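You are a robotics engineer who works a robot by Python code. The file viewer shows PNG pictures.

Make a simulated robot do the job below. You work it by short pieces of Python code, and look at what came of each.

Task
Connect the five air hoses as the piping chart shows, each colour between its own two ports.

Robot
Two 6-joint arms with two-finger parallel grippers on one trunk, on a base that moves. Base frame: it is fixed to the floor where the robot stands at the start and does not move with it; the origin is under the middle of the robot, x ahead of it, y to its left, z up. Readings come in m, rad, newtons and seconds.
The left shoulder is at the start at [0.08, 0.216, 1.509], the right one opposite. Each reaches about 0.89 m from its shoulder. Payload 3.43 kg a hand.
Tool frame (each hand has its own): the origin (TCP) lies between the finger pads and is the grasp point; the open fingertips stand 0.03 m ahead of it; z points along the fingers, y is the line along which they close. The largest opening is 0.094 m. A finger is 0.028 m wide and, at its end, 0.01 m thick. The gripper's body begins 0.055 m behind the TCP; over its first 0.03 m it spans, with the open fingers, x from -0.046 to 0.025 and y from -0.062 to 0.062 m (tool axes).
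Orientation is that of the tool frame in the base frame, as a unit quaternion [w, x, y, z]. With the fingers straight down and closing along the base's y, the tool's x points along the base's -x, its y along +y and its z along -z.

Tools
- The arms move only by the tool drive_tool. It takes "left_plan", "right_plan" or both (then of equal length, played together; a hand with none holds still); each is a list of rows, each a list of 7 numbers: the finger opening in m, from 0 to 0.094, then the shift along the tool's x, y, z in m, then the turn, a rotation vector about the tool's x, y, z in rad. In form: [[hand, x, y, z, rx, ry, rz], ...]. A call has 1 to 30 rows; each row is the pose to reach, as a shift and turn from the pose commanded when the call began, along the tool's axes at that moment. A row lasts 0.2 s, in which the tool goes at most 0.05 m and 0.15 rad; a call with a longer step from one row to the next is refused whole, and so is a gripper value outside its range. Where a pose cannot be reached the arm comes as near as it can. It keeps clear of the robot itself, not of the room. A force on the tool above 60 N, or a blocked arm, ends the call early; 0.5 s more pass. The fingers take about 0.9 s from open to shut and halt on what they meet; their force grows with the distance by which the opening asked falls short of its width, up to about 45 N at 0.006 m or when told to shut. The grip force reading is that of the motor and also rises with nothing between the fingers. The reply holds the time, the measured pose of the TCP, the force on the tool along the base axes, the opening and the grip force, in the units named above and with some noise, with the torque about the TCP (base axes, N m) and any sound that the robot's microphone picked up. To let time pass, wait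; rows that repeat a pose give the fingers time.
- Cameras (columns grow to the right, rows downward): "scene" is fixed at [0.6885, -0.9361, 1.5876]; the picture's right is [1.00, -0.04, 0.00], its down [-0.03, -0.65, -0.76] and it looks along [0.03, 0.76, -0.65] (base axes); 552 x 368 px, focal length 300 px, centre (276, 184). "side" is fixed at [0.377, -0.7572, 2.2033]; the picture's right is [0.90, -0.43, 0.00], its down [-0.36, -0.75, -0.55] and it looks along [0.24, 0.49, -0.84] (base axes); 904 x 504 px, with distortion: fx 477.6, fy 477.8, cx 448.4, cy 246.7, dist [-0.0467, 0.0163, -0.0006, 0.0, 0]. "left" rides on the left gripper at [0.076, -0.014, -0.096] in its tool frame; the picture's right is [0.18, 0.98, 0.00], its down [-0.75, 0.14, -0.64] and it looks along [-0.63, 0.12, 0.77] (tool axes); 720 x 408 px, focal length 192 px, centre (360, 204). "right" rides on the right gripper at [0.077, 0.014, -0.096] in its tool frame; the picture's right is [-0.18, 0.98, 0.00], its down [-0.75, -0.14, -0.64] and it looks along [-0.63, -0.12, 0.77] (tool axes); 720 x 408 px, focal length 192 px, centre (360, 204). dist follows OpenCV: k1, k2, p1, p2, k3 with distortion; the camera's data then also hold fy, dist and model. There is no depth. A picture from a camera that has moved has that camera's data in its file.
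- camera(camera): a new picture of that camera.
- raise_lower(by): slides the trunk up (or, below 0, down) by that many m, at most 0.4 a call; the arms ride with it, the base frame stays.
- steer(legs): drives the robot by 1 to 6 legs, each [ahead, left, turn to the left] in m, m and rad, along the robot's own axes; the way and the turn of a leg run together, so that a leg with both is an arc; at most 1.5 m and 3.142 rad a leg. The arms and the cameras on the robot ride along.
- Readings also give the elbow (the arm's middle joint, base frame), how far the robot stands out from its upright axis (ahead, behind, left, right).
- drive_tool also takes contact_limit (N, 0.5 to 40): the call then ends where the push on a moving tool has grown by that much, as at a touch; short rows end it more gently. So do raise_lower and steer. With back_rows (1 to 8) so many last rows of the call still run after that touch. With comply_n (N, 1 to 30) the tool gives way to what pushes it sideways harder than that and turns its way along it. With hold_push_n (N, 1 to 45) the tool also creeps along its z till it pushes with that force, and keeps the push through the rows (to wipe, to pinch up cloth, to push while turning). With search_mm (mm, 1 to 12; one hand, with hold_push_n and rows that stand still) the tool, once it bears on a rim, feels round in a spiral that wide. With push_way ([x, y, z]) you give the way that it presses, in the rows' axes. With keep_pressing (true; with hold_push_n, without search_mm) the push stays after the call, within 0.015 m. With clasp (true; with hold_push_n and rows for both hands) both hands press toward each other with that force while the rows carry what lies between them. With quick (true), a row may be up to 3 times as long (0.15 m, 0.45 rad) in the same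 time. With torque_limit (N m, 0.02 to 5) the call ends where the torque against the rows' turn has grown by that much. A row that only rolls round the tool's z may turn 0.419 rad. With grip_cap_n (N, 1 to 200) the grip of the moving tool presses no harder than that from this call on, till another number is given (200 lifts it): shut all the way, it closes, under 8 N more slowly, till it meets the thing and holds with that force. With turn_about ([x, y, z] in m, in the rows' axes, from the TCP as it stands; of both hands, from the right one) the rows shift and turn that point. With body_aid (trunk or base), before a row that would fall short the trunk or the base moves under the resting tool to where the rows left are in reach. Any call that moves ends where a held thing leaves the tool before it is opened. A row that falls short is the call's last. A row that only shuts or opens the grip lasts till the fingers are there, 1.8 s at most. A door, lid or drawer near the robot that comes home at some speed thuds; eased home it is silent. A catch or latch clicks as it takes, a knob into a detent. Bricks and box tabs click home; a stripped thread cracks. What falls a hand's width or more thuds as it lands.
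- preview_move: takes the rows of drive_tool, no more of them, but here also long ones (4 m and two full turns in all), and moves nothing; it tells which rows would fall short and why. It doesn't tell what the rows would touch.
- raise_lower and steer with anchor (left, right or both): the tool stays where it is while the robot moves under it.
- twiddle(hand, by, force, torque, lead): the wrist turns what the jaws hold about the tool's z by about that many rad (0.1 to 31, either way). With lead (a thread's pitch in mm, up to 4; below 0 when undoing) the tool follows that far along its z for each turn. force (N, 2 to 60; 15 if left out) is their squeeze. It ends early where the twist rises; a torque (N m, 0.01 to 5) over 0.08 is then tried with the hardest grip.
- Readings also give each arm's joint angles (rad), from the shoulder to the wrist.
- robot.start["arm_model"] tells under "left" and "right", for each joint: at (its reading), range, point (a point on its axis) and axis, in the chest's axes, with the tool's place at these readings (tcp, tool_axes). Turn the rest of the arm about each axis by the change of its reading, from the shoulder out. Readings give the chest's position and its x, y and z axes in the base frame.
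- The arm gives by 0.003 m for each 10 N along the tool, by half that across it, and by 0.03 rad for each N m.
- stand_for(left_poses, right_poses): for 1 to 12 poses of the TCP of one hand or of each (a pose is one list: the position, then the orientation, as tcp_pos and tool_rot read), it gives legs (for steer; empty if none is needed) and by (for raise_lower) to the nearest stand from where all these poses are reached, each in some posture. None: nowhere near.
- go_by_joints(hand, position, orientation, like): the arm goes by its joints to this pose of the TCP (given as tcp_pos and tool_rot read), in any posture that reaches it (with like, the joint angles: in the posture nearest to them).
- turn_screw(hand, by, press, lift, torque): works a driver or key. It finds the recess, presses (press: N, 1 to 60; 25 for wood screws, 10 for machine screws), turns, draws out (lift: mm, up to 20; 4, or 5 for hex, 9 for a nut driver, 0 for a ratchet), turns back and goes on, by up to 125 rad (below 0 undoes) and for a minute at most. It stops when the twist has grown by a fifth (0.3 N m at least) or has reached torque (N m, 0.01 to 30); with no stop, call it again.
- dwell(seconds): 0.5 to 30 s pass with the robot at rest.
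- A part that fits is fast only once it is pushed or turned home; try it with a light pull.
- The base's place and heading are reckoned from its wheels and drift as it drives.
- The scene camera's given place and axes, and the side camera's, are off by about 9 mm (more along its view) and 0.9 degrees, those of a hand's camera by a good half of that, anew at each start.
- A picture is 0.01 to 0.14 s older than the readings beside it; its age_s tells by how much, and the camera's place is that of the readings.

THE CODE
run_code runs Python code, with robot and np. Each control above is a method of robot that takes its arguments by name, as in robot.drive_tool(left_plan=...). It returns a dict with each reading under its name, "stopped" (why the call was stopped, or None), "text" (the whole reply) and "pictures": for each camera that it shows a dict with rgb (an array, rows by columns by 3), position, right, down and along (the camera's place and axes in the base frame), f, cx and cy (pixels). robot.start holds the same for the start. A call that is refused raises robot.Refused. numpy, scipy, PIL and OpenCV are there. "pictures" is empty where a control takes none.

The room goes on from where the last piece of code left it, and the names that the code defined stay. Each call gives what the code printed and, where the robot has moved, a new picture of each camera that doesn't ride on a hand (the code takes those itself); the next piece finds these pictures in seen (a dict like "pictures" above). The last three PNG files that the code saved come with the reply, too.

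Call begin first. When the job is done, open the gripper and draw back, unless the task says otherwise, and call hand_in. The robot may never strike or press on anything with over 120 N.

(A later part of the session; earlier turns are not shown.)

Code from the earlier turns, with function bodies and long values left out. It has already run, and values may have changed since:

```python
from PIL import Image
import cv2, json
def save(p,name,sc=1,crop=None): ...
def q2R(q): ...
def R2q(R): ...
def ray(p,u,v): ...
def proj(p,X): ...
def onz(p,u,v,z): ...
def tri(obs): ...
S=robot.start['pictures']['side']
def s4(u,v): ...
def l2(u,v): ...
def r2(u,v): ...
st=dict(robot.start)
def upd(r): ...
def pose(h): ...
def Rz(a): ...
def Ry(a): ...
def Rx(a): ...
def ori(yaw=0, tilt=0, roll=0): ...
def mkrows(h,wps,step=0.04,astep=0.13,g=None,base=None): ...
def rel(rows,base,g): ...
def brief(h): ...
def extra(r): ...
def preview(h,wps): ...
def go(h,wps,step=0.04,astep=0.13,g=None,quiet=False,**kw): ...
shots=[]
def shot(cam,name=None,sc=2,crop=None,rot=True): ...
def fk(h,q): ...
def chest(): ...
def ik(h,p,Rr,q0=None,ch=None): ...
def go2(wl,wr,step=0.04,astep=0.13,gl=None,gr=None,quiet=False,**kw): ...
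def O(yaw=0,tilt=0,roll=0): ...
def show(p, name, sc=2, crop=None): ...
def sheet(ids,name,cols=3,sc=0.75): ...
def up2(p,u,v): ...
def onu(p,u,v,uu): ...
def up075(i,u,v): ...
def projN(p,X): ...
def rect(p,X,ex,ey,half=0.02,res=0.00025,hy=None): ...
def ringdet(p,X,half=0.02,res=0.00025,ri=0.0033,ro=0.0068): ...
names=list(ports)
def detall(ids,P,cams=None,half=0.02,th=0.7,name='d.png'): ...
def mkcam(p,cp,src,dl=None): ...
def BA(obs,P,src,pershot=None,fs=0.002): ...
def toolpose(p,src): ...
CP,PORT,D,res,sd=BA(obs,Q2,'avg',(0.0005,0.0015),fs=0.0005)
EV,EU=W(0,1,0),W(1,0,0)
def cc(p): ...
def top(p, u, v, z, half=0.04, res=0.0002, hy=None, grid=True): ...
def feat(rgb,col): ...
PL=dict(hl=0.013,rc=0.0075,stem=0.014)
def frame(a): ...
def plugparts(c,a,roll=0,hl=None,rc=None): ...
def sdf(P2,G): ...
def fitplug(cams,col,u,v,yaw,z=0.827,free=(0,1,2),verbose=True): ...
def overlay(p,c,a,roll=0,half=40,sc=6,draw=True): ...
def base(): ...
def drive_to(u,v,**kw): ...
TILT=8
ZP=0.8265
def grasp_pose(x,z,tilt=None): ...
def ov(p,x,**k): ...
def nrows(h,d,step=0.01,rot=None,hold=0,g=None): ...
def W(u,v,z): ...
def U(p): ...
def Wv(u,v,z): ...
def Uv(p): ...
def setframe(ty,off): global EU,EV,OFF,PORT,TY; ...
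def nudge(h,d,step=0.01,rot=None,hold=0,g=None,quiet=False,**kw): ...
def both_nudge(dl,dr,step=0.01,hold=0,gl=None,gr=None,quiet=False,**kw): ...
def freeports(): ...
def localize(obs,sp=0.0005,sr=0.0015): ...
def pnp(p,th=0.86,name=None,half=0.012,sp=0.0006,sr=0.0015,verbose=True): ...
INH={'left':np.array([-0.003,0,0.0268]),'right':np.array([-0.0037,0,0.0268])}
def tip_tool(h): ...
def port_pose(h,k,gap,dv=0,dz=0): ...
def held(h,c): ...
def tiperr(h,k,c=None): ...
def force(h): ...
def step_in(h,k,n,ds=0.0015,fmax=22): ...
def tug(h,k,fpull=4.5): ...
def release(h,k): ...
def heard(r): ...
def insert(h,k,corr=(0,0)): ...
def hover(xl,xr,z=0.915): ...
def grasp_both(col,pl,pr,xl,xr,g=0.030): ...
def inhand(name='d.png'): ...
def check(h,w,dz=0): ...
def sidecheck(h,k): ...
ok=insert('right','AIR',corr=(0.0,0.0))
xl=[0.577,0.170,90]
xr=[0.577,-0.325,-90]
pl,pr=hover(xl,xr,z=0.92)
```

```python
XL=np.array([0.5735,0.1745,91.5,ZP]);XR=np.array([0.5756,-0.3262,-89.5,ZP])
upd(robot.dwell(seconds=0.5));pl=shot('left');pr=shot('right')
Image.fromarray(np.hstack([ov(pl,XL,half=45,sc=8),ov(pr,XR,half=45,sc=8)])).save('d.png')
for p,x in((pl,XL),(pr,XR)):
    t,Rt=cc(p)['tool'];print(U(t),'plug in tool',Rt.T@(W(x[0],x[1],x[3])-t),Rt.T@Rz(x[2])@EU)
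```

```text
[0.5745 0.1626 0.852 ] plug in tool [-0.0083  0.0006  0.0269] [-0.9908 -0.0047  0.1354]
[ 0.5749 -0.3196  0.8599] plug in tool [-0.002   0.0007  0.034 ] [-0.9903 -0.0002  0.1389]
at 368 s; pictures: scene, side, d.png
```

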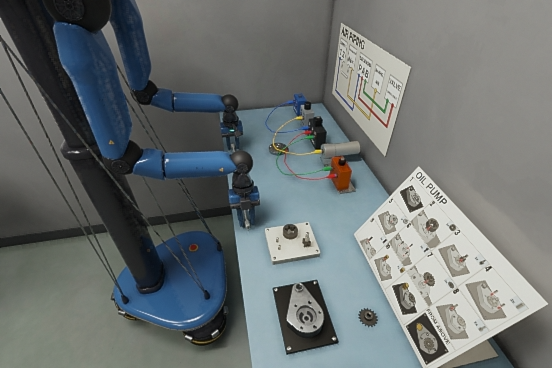

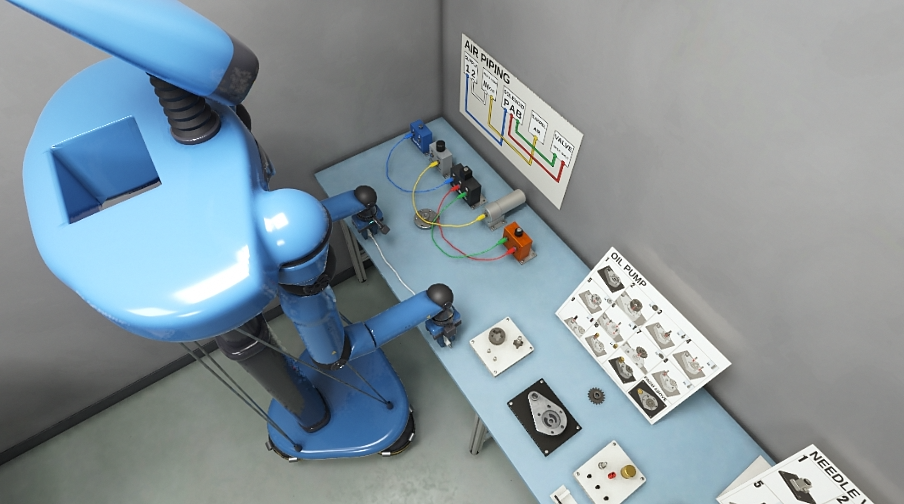

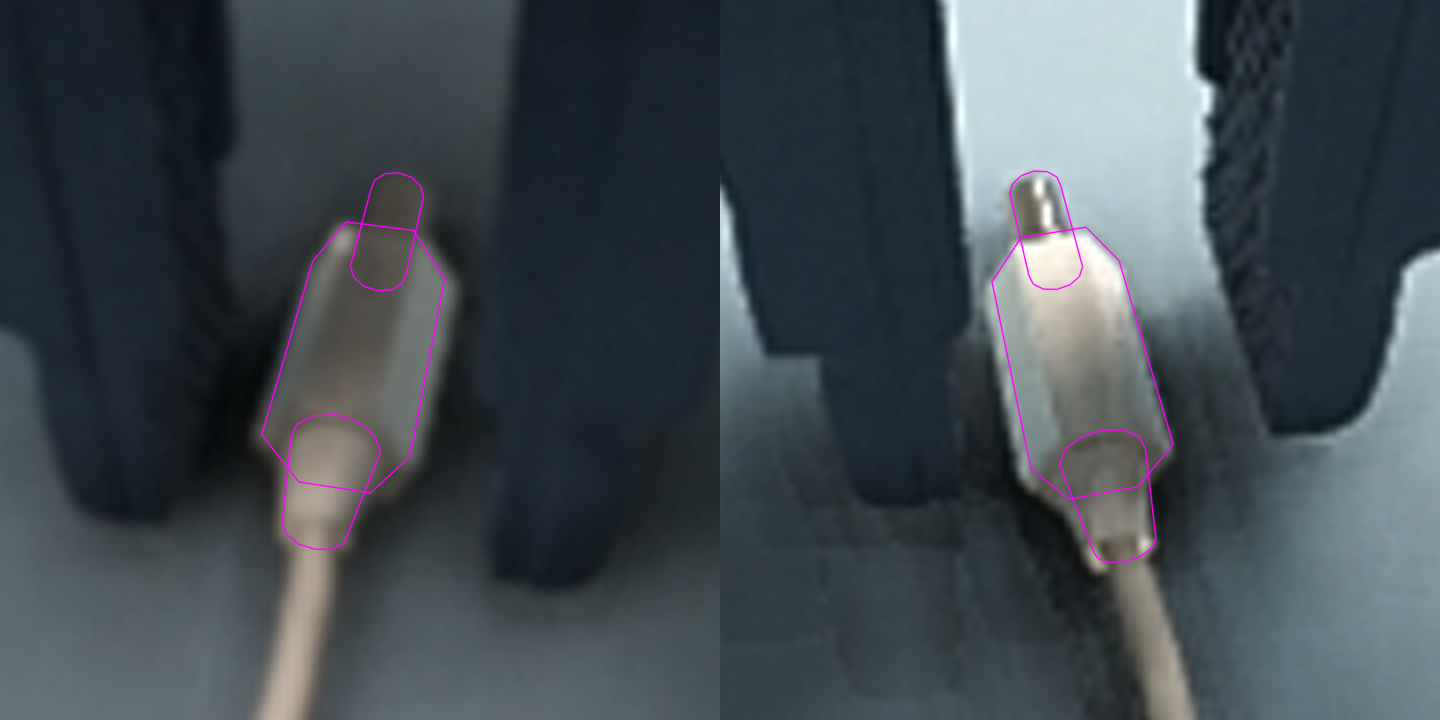

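```python
nudge('left',[0,0,0.003],quiet=True);nudge('left',Wv(0,0.003,0),quiet=True);nudge('right',Wv(0.0007,0.002,0),quiet=True)
for h,x in(('left',XL),('right',XR)):
    r=upd(robot.drive_tool(**{h+'_plan':nrows(h,[0,0,-0.014],0.001)},contact_limit=2.0));print(h,'touch',U(pose(h)[0]),bool(r['stopped']))
    assert r['stopped']
    nudge(h,[0,0,0.0006],quiet=True,hold=1)
    p=shot(h);t,Rt=cc(p)['tool'];q=Rt.T@(W(x[0],x[1],x[3])-t);print(q)
    INH[h]=np.array([q[0],0.0004 if h=='left' else -0.0006,0.0261-(q[0]+0.0045)*0.139])
both_nudge([0,0,0],[0,0,0],gl=0.018,gr=0.018,hold=1,quiet=True)
both_nudge([0,0,0],[0,0,0],gl=0.0,gr=0.0,hold=4)
inhand();print(INH)
```

```text
left touch [0.5741 0.1658 0.85  ] True
[-0.0053  0.0006  0.0252]
right touch [ 0.5754 -0.3176  0.8527] True
[-0.0053 -0.      0.0261]
left U [0.5745 0.1658 0.8499] F [0.8 0.4 0.8] gap 0.0136 gf 45.5
right U [ 0.5756 -0.3181  0.8516] F [ 0.5 -0.5 -0.3] gap 0.0133 gf 45.1
stop None 
{'left': array([-0.0053,  0.0004,  0.0262]), 'right': array([-0.0053, -0.0006,  0.0262])}
at 378 s; pictures: scene, side, d.png
```

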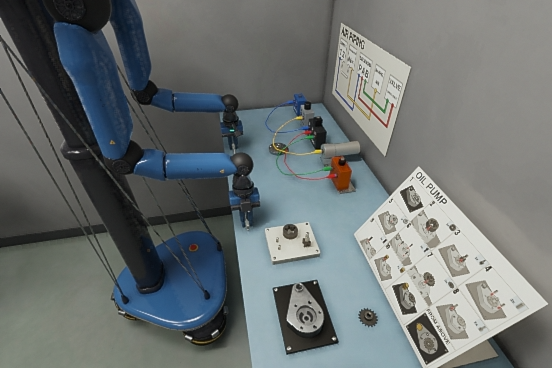

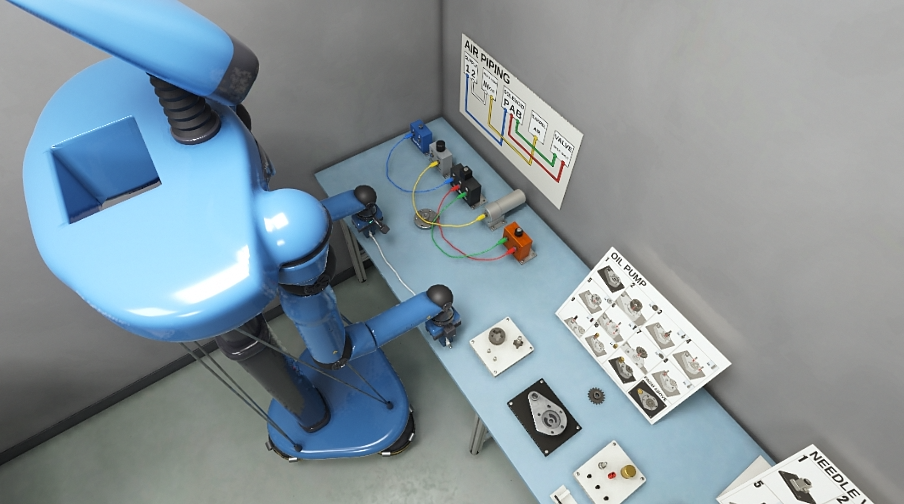

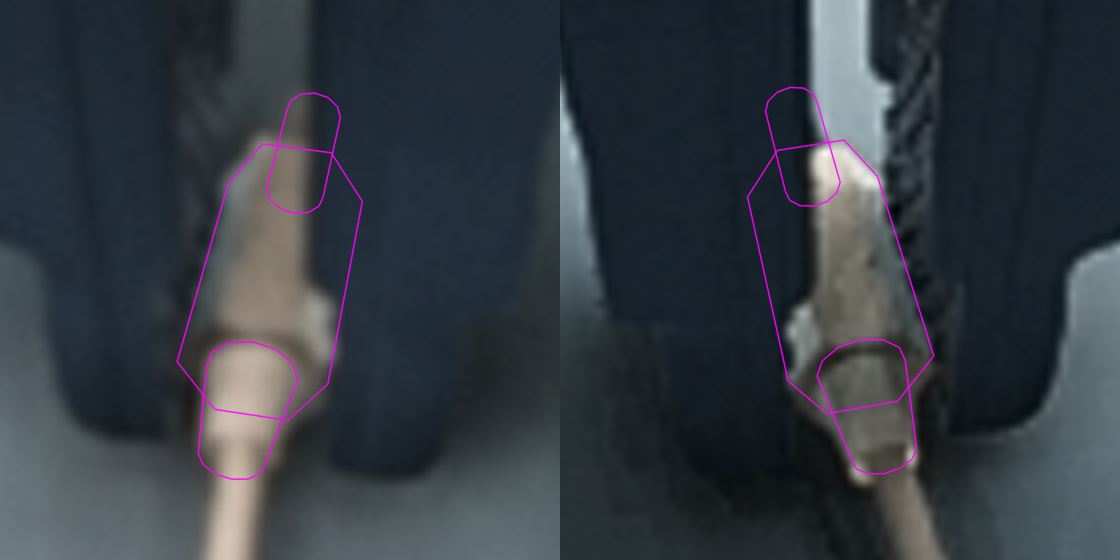

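```python
INH['left'][2]=0.0258;INH['right'][0]=-0.0045
wl=[(W(0.575,0.16,0.88),O(90,TILT)),(W(0.59,0.14,1.01),O(80,TILT))];wr=[(W(0.576,-0.313,0.88),O(-90,TILT)),(W(0.59,-0.295,1.01),O(-80,TILT))]
r=go2(wl,wr,step=0.025,quiet=True);print(heard(r))
drive_to(0.295,0.165)
print(U(pose('left')[0]),U(pose('right')[0]),st['stands out'])
wl=[(W(0.76,0.40,1.02),O(40,TILT)),(W(0.83,0.44,1.04),O(0,22))];wr=[(W(0.76,0.05,1.02),O(-40,TILT)),(W(0.83,0.18,1.04),O(0,22))]
r=go2(wl,wr,step=0.03,quiet=True)
upd(robot.raise_lower(by=-0.06))
upd(robot.dwell(seconds=0.5));ids=[shot('left')['id'],shot('right')['id']]
r=go2([(W(0.86,0.455,0.96),O(8,20))],[(W(0.86,0.21,0.96),O(10,20))],step=0.02,quiet=True)
upd(robot.dwell(seconds=0.5));ids+=[shot('left')['id'],shot('right')['id']]
sheet(ids,'l.png',2,1)
obs=detall(ids,freeports(),cams=cc,half=0.02,th=0.86)
```

```text
steer: None  (array([0.2977, 0.1597]), np.float64(-0.172471941855866)) [0.2697, 0.212, 1.4941]
[0.6765 0.3822 1.0121] [ 0.6762 -0.0511  1.0119] [0.428, 0.387, 0.337, 0.382]
at 389 s; pictures: scene, side, l.png, d.png
```

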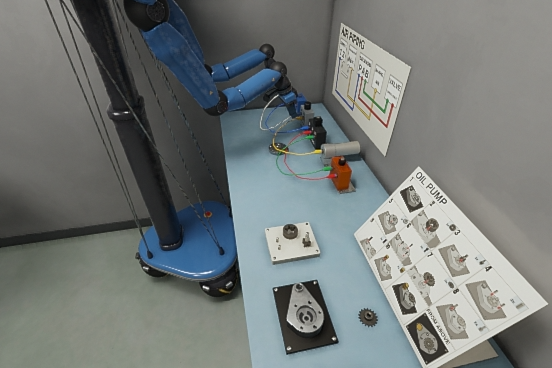

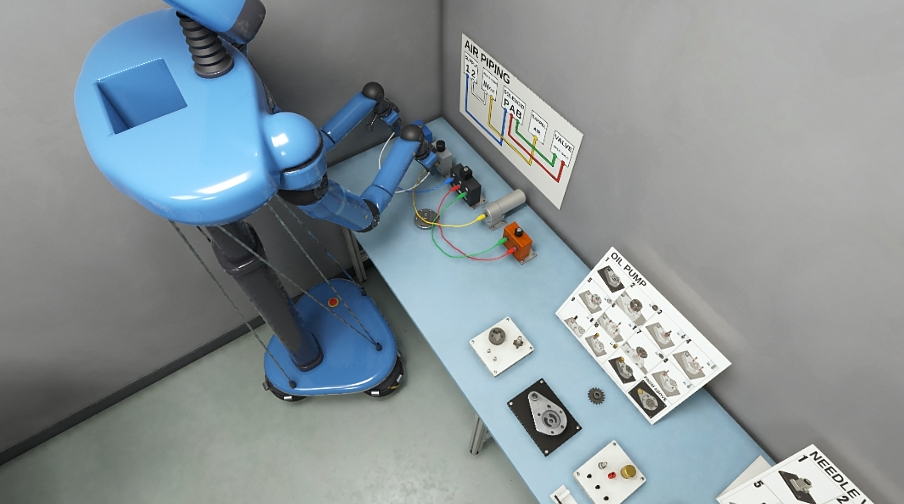

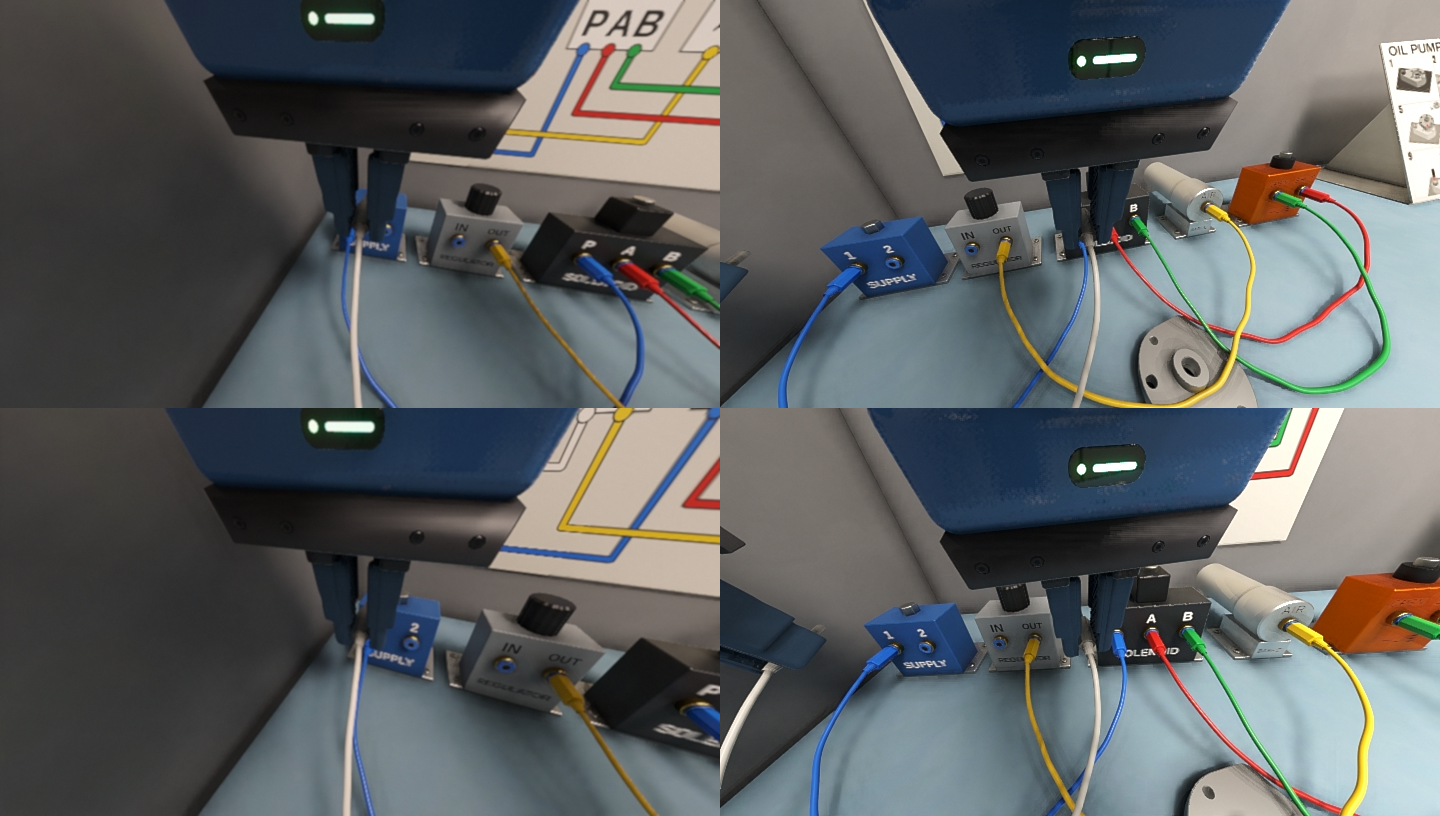

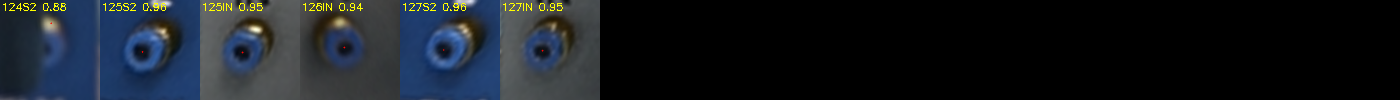

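```python
localize([o for o in obs if not(o[0]==124 and o[1]=='S2')])
obs=detall(ids[1:],freeports(),cams=cc,half=0.0115,th=0.86,name=None);localize(obs)
print(st['chest position'])
check('right',[port_pose('right','IN',-0.022)],-0.085);check('left',[port_pose('left','S2',-0.022)],-0.085)
r=upd(robot.raise_lower(by=-0.04,anchor='both'));print(heard(r),U(pose('left')[0]),U(pose('right')[0]))
r=go2([(W(0.86,0.418,0.93),O(0,TILT)),port_pose('left','S2',0.02)],[(W(0.86,0.20,0.95),O(15,22)),(W(0.865,0.20,0.945),O(22,25))],step=0.02,quiet=True)
sidecheck('left','S2')
```

```text
frame shift [-0.0011  0.0025  0.0001] -0.25871932694760513 rms 0.04082924299284687 n 5
frame shift [ 0.0006 -0.0001 -0.0002] 0.08617098661770387 rms 0.06031795839452995 n 6
[0.2704, 0.2099, 1.4365]
right [0.9214 0.3176 0.9075] [-0.6312  0.9862  0.      0.4748 -0.084  -1.3482  0.6431] 
left [0.9205 0.4128 0.907 ] [ 0.0748  0.4768  0.      1.4108  0.0102 -1.748  -0.0702] 
 [0.8597 0.4533 0.962 ] [0.8634 0.207  0.9587]
pnp left ['IN'] [-0.1069  0.2923 -0.3714] [0.2345 0.1764 0.0355] rms 0.02
pnp right ['S2', 'IN'] [ 0.1597  0.2931 -0.299 ] [-0.1384  0.0444 -0.8744] rms 0.1
tip-port [-0.0193 -0.0006 -0.0017] [ 1.      0.0077 -0.0003]
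at 393 s; pictures: scene, side, l.png, r.png, d.png
```

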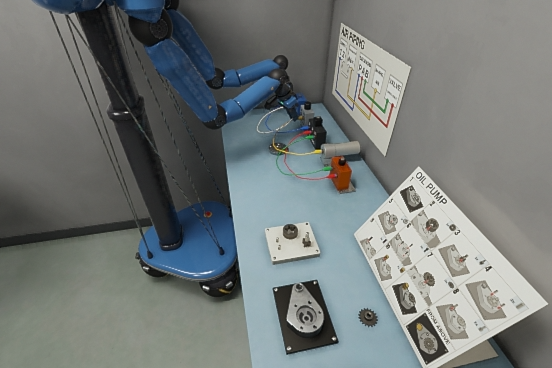

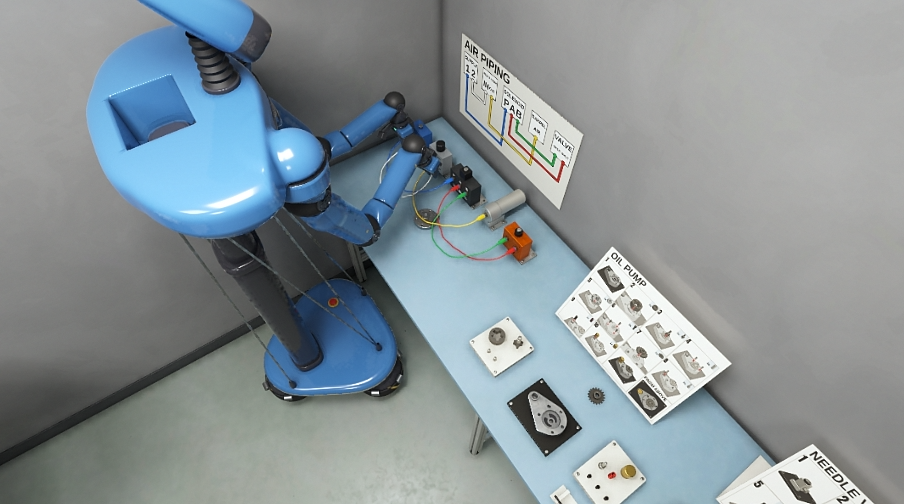

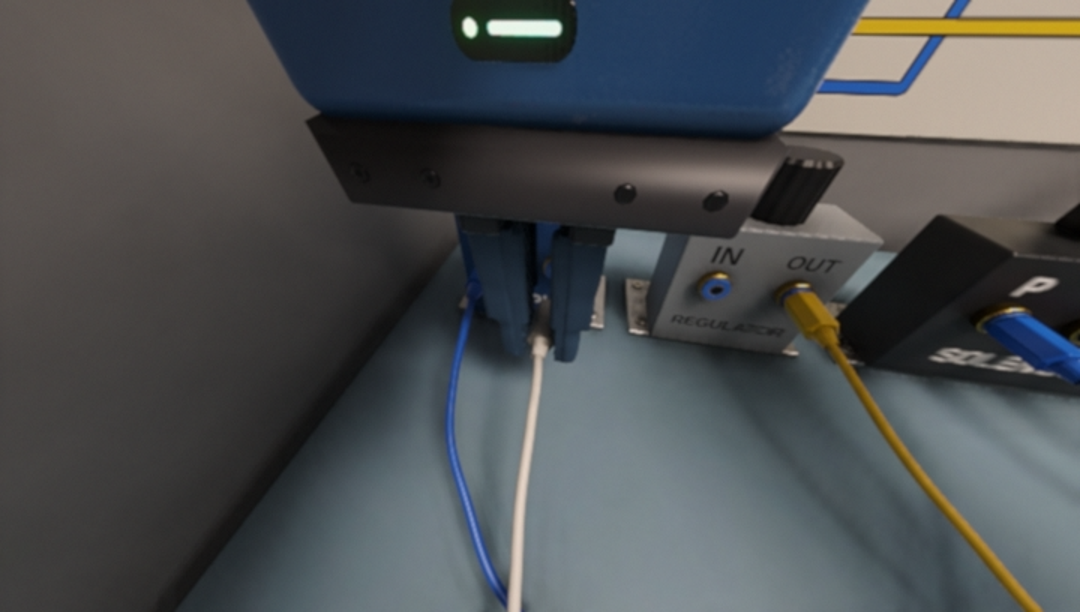

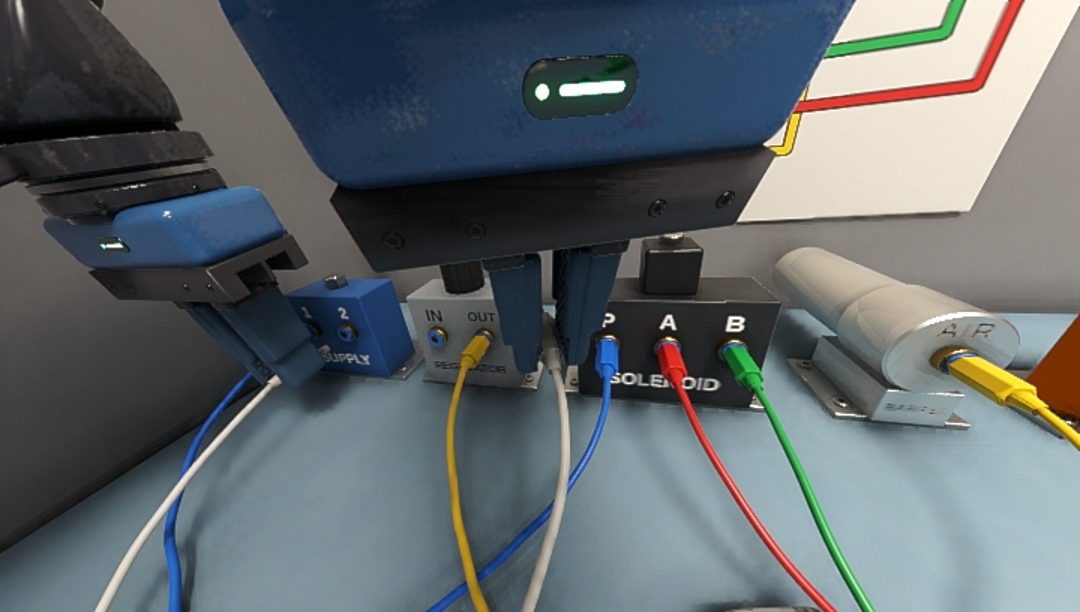

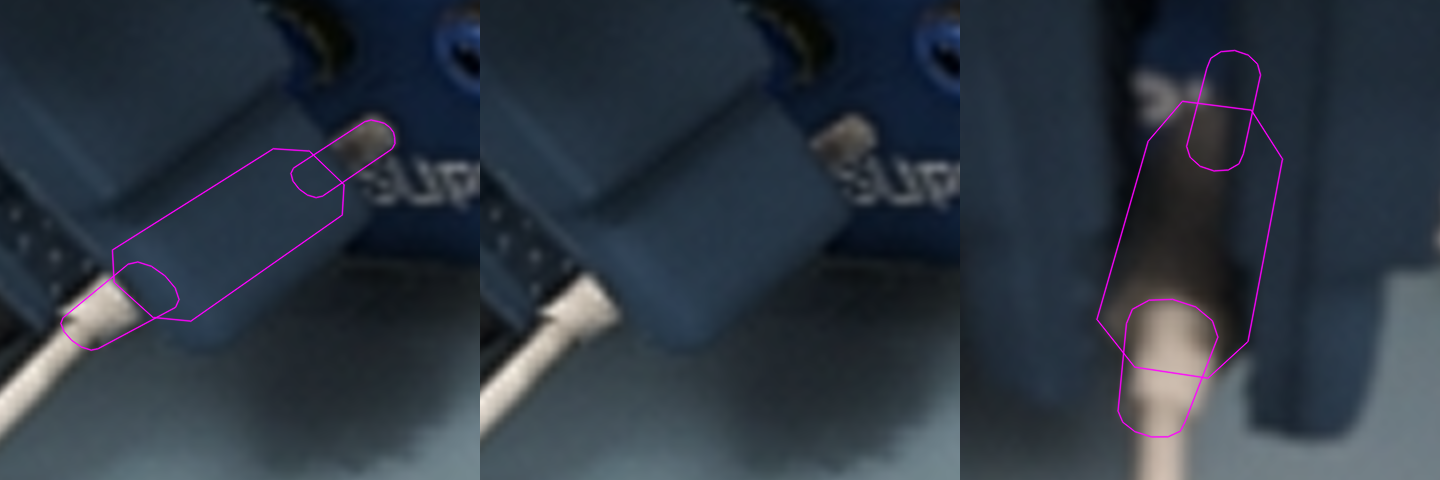

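```python
ok=insert('left','S2',corr=(0.0003,-0.0002));print(ok)
if ok:
    release('left','S2')
    r=go('left',[(W(0.87,0.42,1.0),O(0,18)),(W(0.76,0.44,1.10),O(0,45))],quiet=True,g=0.04);print(heard(r))
    r=go('right',[(W(0.85,0.22,0.99),O(15,25))],quiet=True)
    r=upd(robot.raise_lower(by=-0.035));print(heard(r))
    r=upd(robot.raise_lower(by=-0.045,anchor='right'));print(heard(r),U(pose('left')[0]),U(pose('right')[0]),st['chest position'],U(st['left_elbow']))
    wr=[(W(0.85,0.30,0.945),O(0,14)),(W(0.86,0.317,0.92),O(0,TILT)),port_pose('right','IN',0.02)]
    check('right',wr+[port_pose('right','IN',-0.022)]);print(preview('right',wr+[port_pose('right','IN',-0.022)]))
```

```text
pnp left ['IN'] [-0.1069  0.2923 -0.3714] [0.2345 0.1764 0.0355] rms 0.02
before [-19.3  -0.6  -1.7]
pnp left ['IN'] [-0.4966 -0.1584 -0.5002] [ 0.2336  0.2331 -0.3302] rms 0.03
near [-4.9  0.7 -0.1] [ 0.5  0.7 -0.1]
0 [-2.3  0.7 -0.4] [0.5 0.  0.1] 0.0136 
1 [-0.6 -0.4 -0.5] [0.2 0.3 0.3] 0.0136 
2 [1.2 1.3 0.6] [0.1 0.1 0.1] 0.0136 
3 [2.9 1.7 0.2] [-1.4 -1.6 -1.3] 0.0136 
4 [ 2.5  0.6 -0.7] [-4.  -2.1  0.2] 0.0136 
5 [3.9 1.9 0.4] [-5.5 -2.2  0.8] 0.0136 
6 [ 6.2  0.9 -0.1] [-3.8 -1.6  2. ] 0.0136 
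7 [ 7.5 -0.1  0.6] [-8.  -0.8  1.5] 0.0136 
8 [ 8.7  2.2 -0.7] [-10.   -0.8   0.5] 0.0136 
9 [8.9 0.5 0.1] [-13.8  -0.1   1.2] 0.0136 
10 [9.3 0.6 0.4] [-15.6  -0.    0.6] 0.0136 
11 [13.   2.   0.7] [-11.2  -1.1  -0.4] 0.0136 heard: snap
12 [13.   2.   0.6] [-14.7  -0.3   0.2] 0.0136 
tug [13.   2.1  0.6] [-8.8 -1.1 -1.1] 
tug [13.1  2.   0.6] [-1.6 -0.8 -1.6] 
tug [13.   2.   0.5] [-0.1 -1.  -1.5] 
tug [13.   2.1  0.6] [ 1.  -0.  -1.8] 
tug [13.1  1.9  0.6] [ 4.  -0.6 -2.3] 
True
left U [0.9124 0.4133 0.9075] F [0.5 0.9 0.8] gap 0.0283 gf 0.1 | 
left U [0.9002 0.4139 0.9523] F [-1.1  0.2  0.3] gap 0.0283 gf 0.1 | 


 [0.7585 0.4385 1.0213] [0.8484 0.2174 0.9545] [0.2674, 0.2087, 1.3171] [0.3828 0.3763 0.9518]
right [0.85  0.3   0.945] [-0.7016  0.6463  0.      1.3384 -0.1603 -1.7934  0.6491] 
right [0.86  0.317 0.92 ] [-0.6897  0.7417  0.      1.0961 -0.0895 -1.7291  0.6688] 
right [0.8794 0.3176 0.9075] [-0.6701  0.7948  0.      0.957  -0.0864 -1.6418  0.6571] 
right [0.9214 0.3176 0.9075] [-0.6292  0.9643  0.      0.627  -0.082  -1.4784  0.6301] 
every row is in reach
at 417 s; pictures: scene, side
```

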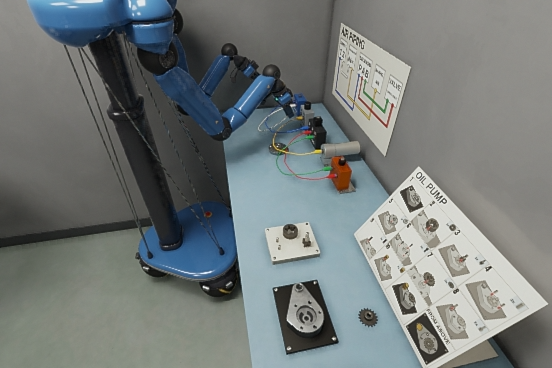

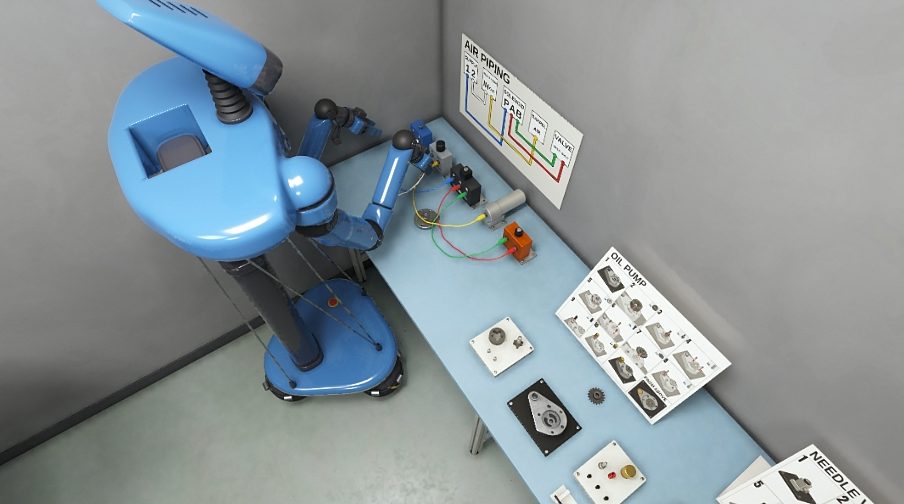

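```python
upd(robot.dwell(seconds=0.5));pnp(shot('right'))
r=go('right',[(W(0.86,0.255,0.95),O(0,15))],quiet=True,step=0.02);upd(robot.dwell(seconds=0.5));pnp(shot('right'))
r=go('right',wr,quiet=True,step=0.02);print(heard(r))
sidecheck('right','IN')
```

```text
pnp right ['IN'] [-0.194   0.5058  0.1238] [0.2906 0.064  0.384 ] rms 0.03
pnp right ['IN'] [-0.1005 -0.0249 -0.1308] [-0.0754  0.0942  0.0268] rms 0.01

pnp right [] [0. 0. 0.] [0. 0. 0.] rms None
pnp left [] [0. 0. 0.] [0. 0. 0.] rms None
tip-port [-0.0183  0.0026 -0.0003] [ 1.      0.0023 -0.0002]
at 422 s; pictures: scene, side, l.png, r.png, d.png
```

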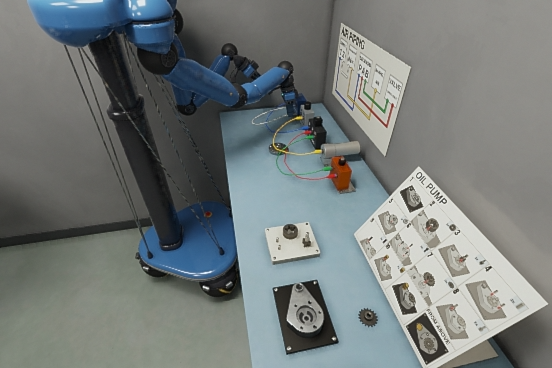

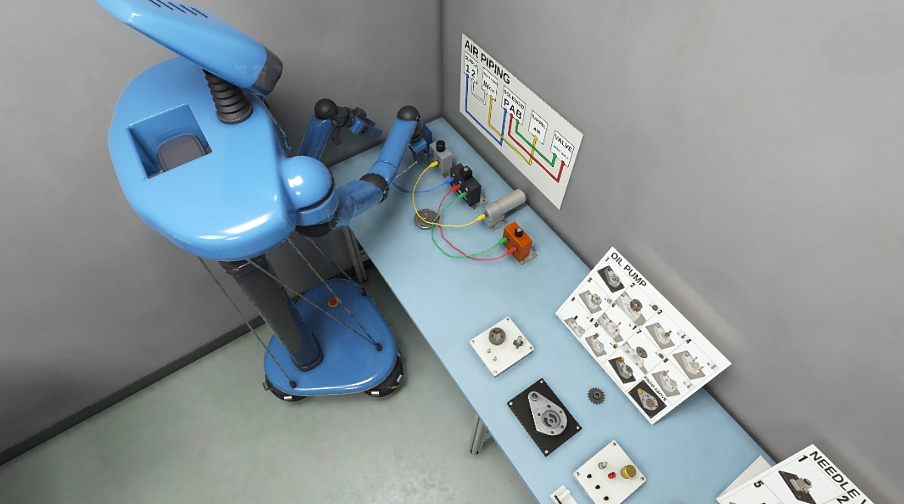

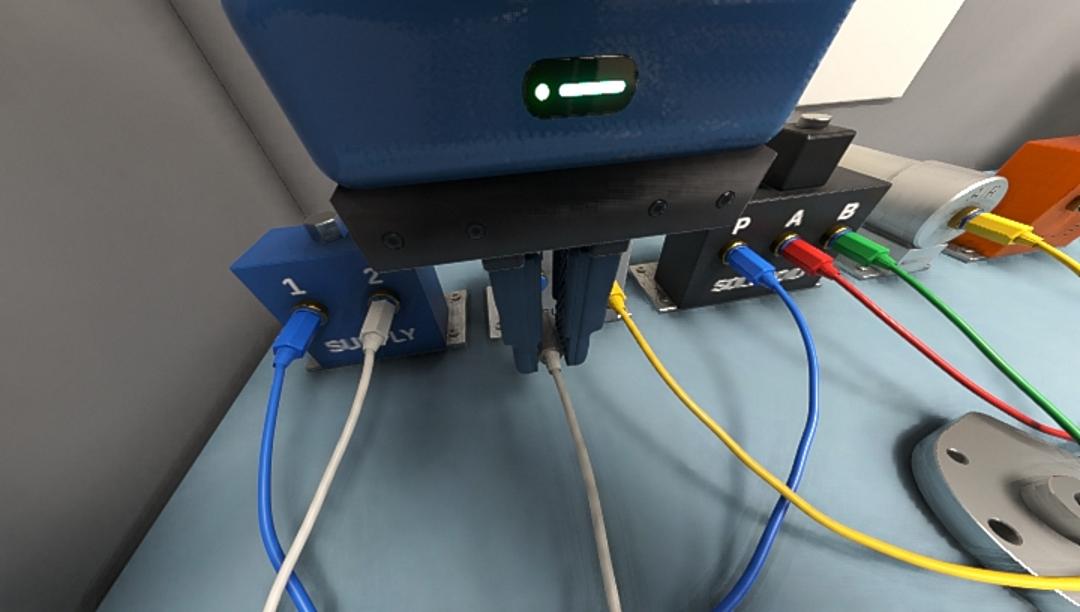

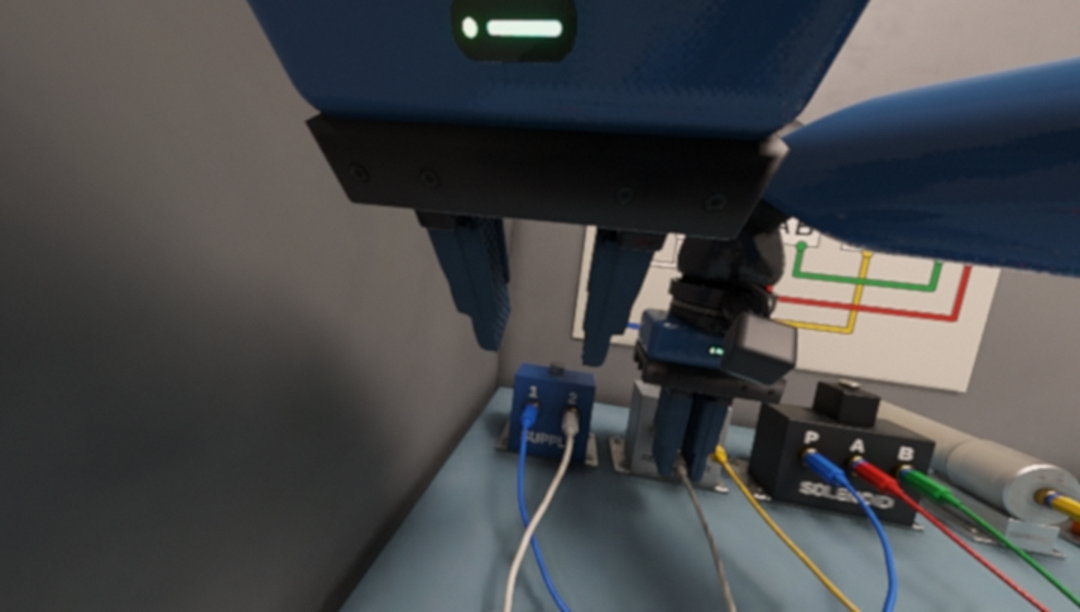

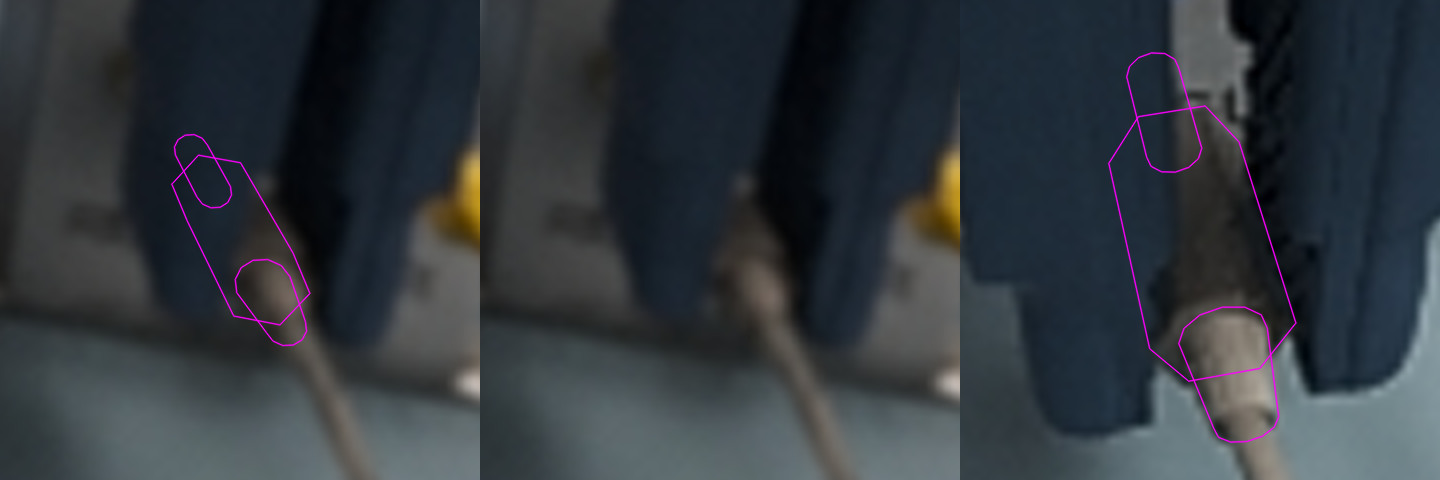

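```python
ok=insert('right','IN',corr=(0.0,0.0));print(ok)
if ok: release('right','IN')
```

```text
pnp right [] [0. 0. 0.] [0. 0. 0.] rms None
before [-18.3   2.6  -0.3]
pnp right [] [0. 0. 0.] [0. 0. 0.] rms None
near [-4.2 -0.7 -0.5] [0.6 0.  0. ]
0 [-2.9  1.2 -0.3] [-0.5  0.1 -1. ] 0.0133 
1 [-0.5 -0.9  0.1] [-0.7  0.2  0.4] 0.0133 
2 [ 1.7 -0.9 -1.3] [0.3 0.2 0.4] 0.0133 
3 [ 3.  -0.7 -1.8] [-2.8 -1.6 -1.4] 0.0133 
4 [ 3.4  0.4 -0.6] [-2.7 -2.5 -1.1] 0.0133 
5 [ 4.  -1.  -0.6] [-5.7 -2.  -1.3] 0.0133 
6 [6.4 0.7 0.1] [-4.1 -2.1 -0.8] 0.0133 
7 [ 8.   1.5 -0.6] [-7.9 -1.3 -1.4] 0.0133 
8 [ 9.2 -0.6 -0.8] [-10.3  -1.5  -0.8] 0.0133 
9 [10.1 -0.5 -1.3] [-13.6  -1.1  -0.4] 0.0133 
10 [10.2 -0.8 -0.9] [-15.   -1.1   0.6] 0.0133 
11 [15.  -0.4 -0.2] [-12.1   0.9  -1.4] 0.0133 heard: snap
12 [15.  -0.3 -0.3] [-17.6  -0.9  -0.8] 0.0133 
tug [15.1 -0.3 -0.2] [-9.1  0.6 -0.3] 
tug [15.2 -0.5 -0.1] [-3.4  1.6 -2. ] 
tug [15.2 -0.5 -0.2] [-0.1  1.9 -2.1] 
tug [15.1 -0.5 -0.1] [ 0.1  2.9 -2. ] 
tug [15.2 -0.4 -0. ] [ 4.8  3.1 -3.1] 
True
right U [0.9133 0.3158 0.906 ] F [-0.2 -0.3  1.2] gap 0.0285 gf 0.1 | 
right U [0.9008 0.317  0.9522] F [ 0.1 -0.2  0.2] gap 0.0285 gf 0.1 |
at 442 s; pictures: scene, side
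```

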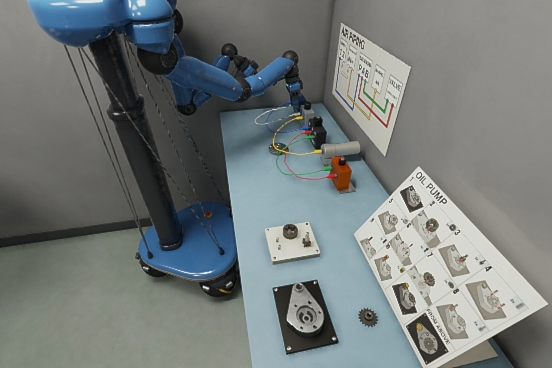

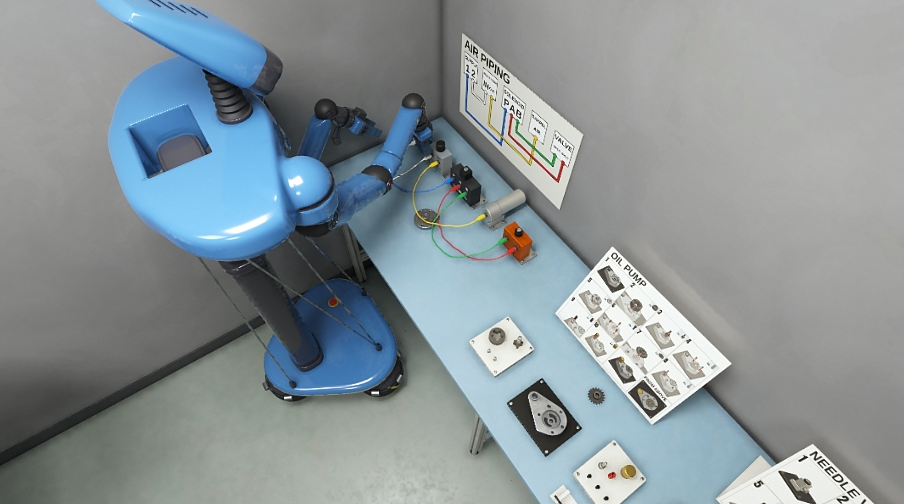

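```python
r=go('right',[(W(0.885,0.30,0.98),O(0,14)),(W(0.86,0.12,1.0),O(0,25))],quiet=True,step=0.03,g=0.028)
upd(robot.raise_lower(by=0.09))
r=go2([(W(0.88,0.385,1.0),O(0,28))],[(W(0.88,0.06,1.0),O(0,28))],quiet=True,gl=0.094,gr=0.094,step=0.03)
upd(robot.dwell(seconds=0.6));fin=[shot('left')['id'],shot('right')['id']]
r=go2([(W(0.88,0.29,1.0),O(0,28))],[(W(0.88,-0.16,1.0),O(0,28))],quiet=True,step=0.03)
upd(robot.dwell(seconds=0.6));fin+=[shot('left')['id'],shot('right')['id']]
sheet(fin,'l.png',2,1.1)
plan={'S1':'blue','S2':'white','IN':'white','OUT':'yellow','P':'blue','A':'red','B':'green','AIR':'yellow','OPEN':'green','SHUT':'red'}
src={'S1':0,'S2':0,'IN':2,'OUT':2,'P':1,'A':1,'B':1,'AIR':3,'OPEN':3,'SHUT':3}
t=[]
for k in names:
    c=cc(shots[fin[src[k]]]);im=overlay(c,PORT[k]-EU*(PL['hl']+0.0005),EU,half=20,sc=7).copy();cv2.putText(im,k,(4,20),0,0.7,(255,255,0),2);t.append(im)
Image.fromarray(np.vstack([np.hstack(t[:5]),np.hstack(t[5:])])).save('d.png')
```

```text
at 451 s; pictures: scene, side, l.png, d.png
```

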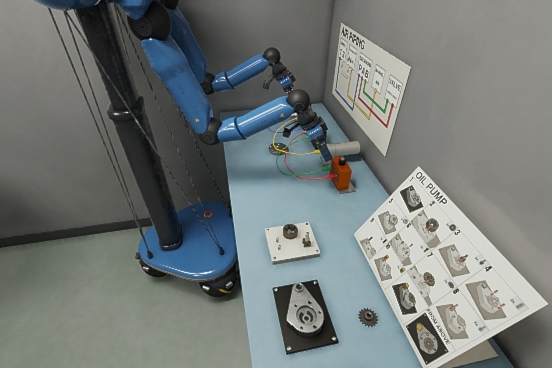

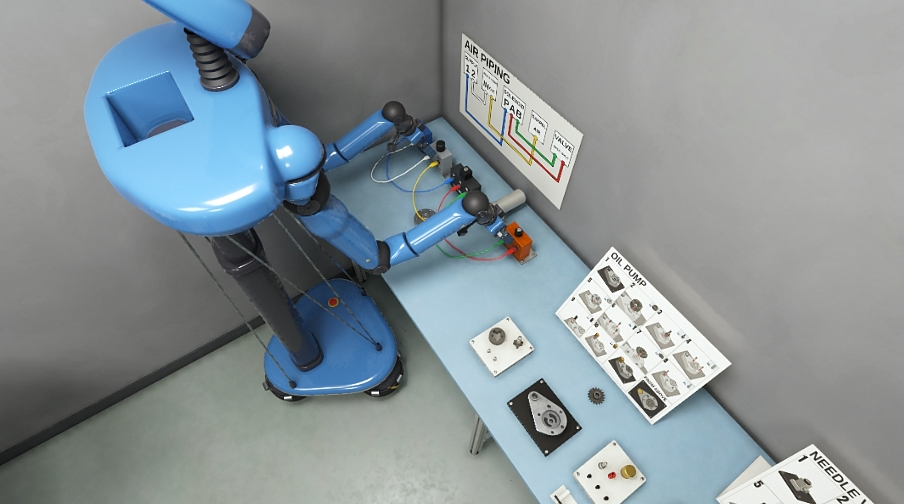

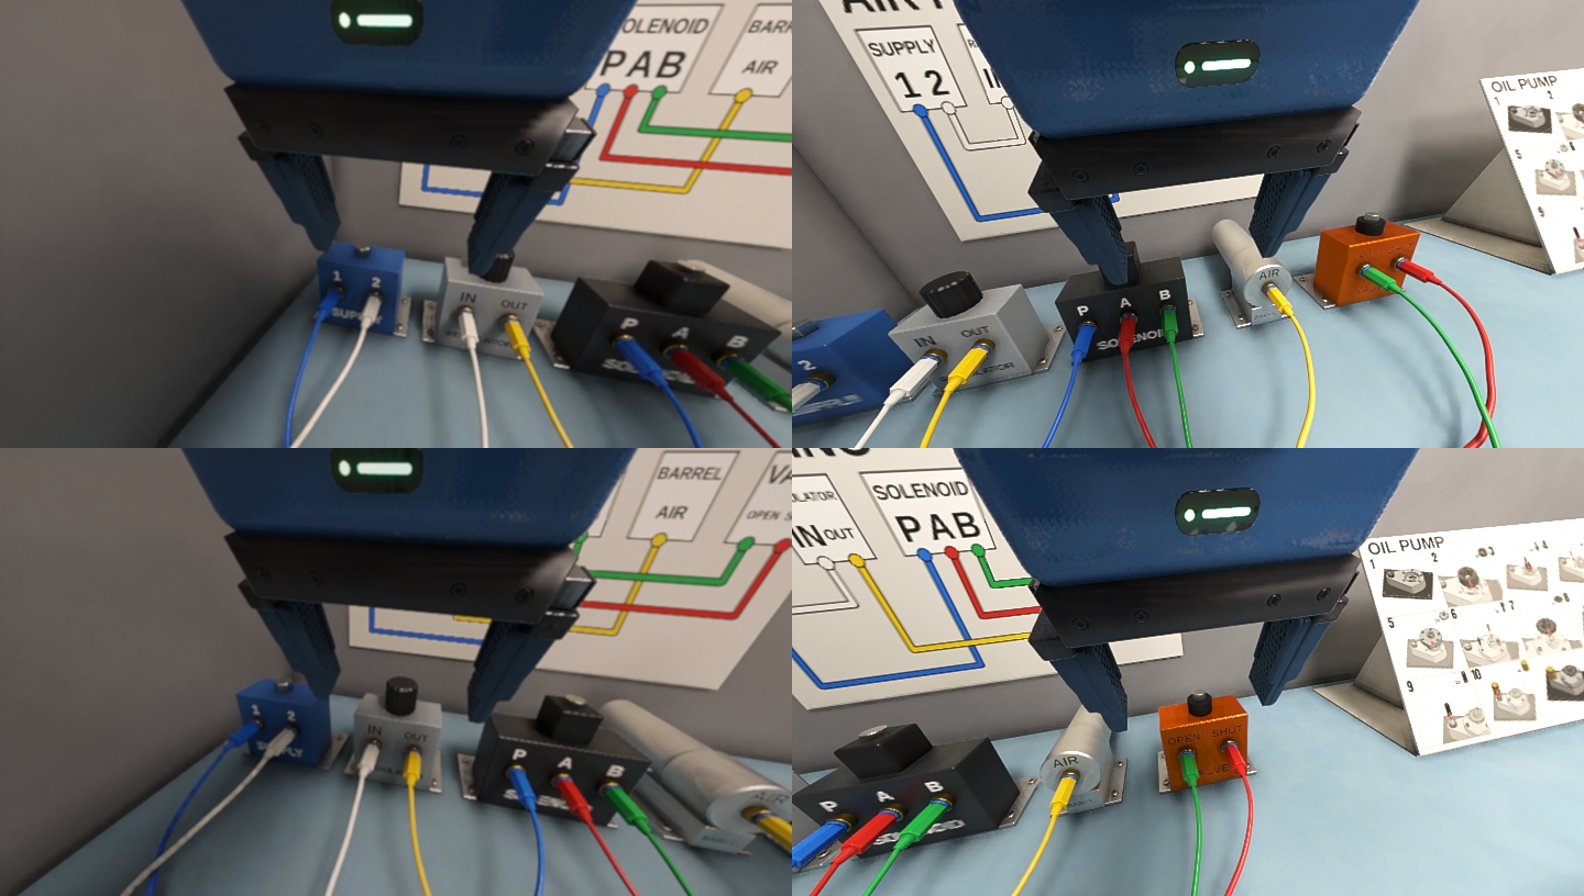

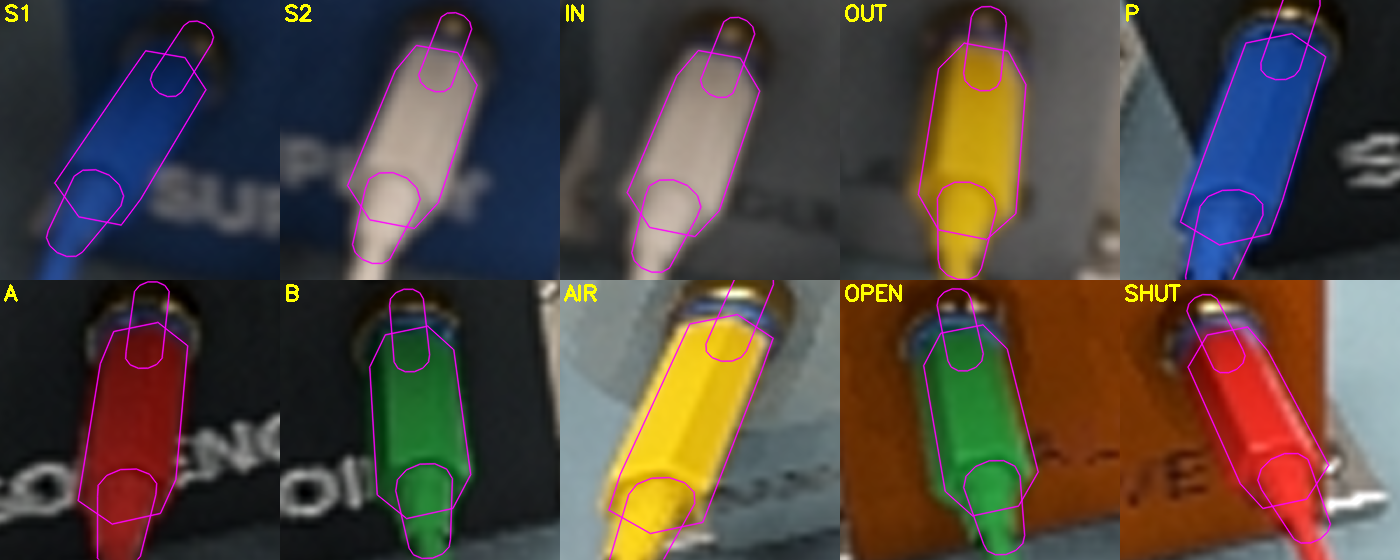

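```python
r=go2([(W(0.78,0.33,1.06),O(0,30))],[(W(0.78,-0.10,1.06),O(0,30))],quiet=True)
upd(robot.raise_lower(by=0.08))
r=upd(robot.steer(legs=[[-0.25,-0.03,0]]));print(heard(r))
r=upd(robot.dwell(seconds=3));print(heard(r),U(pose('left')[0]),U(pose('right')[0]),st['left_finger_gap'],st['right_finger_gap'])
s=robot.camera(camera='side')['pictures']['side']
a=Image.fromarray(S['rgb']).crop((340,100,660,504)).resize((800,1010),Image.LANCZOS);b=Image.fromarray(s['rgb']).crop((340,100,660,504)).resize((800,1010),Image.LANCZOS)
Image.fromarray(np.hstack([a,b])).save('d.png')
a=Image.fromarray(S['rgb']).crop((405,198,450,240)).resize((450,420),Image.BICUBIC);b=Image.fromarray(s['rgb']).crop((405,198,450,240)).resize((450,420),Image.BICUBIC)
Image.fromarray(np.hstack([a,b])).save('r.png')
```

```text
[0.5346 0.2989 1.141 ] [ 0.5373 -0.1338  1.1411] 0.094 0.0938
at 459 s; pictures: scene, side, d.png, r.png
```

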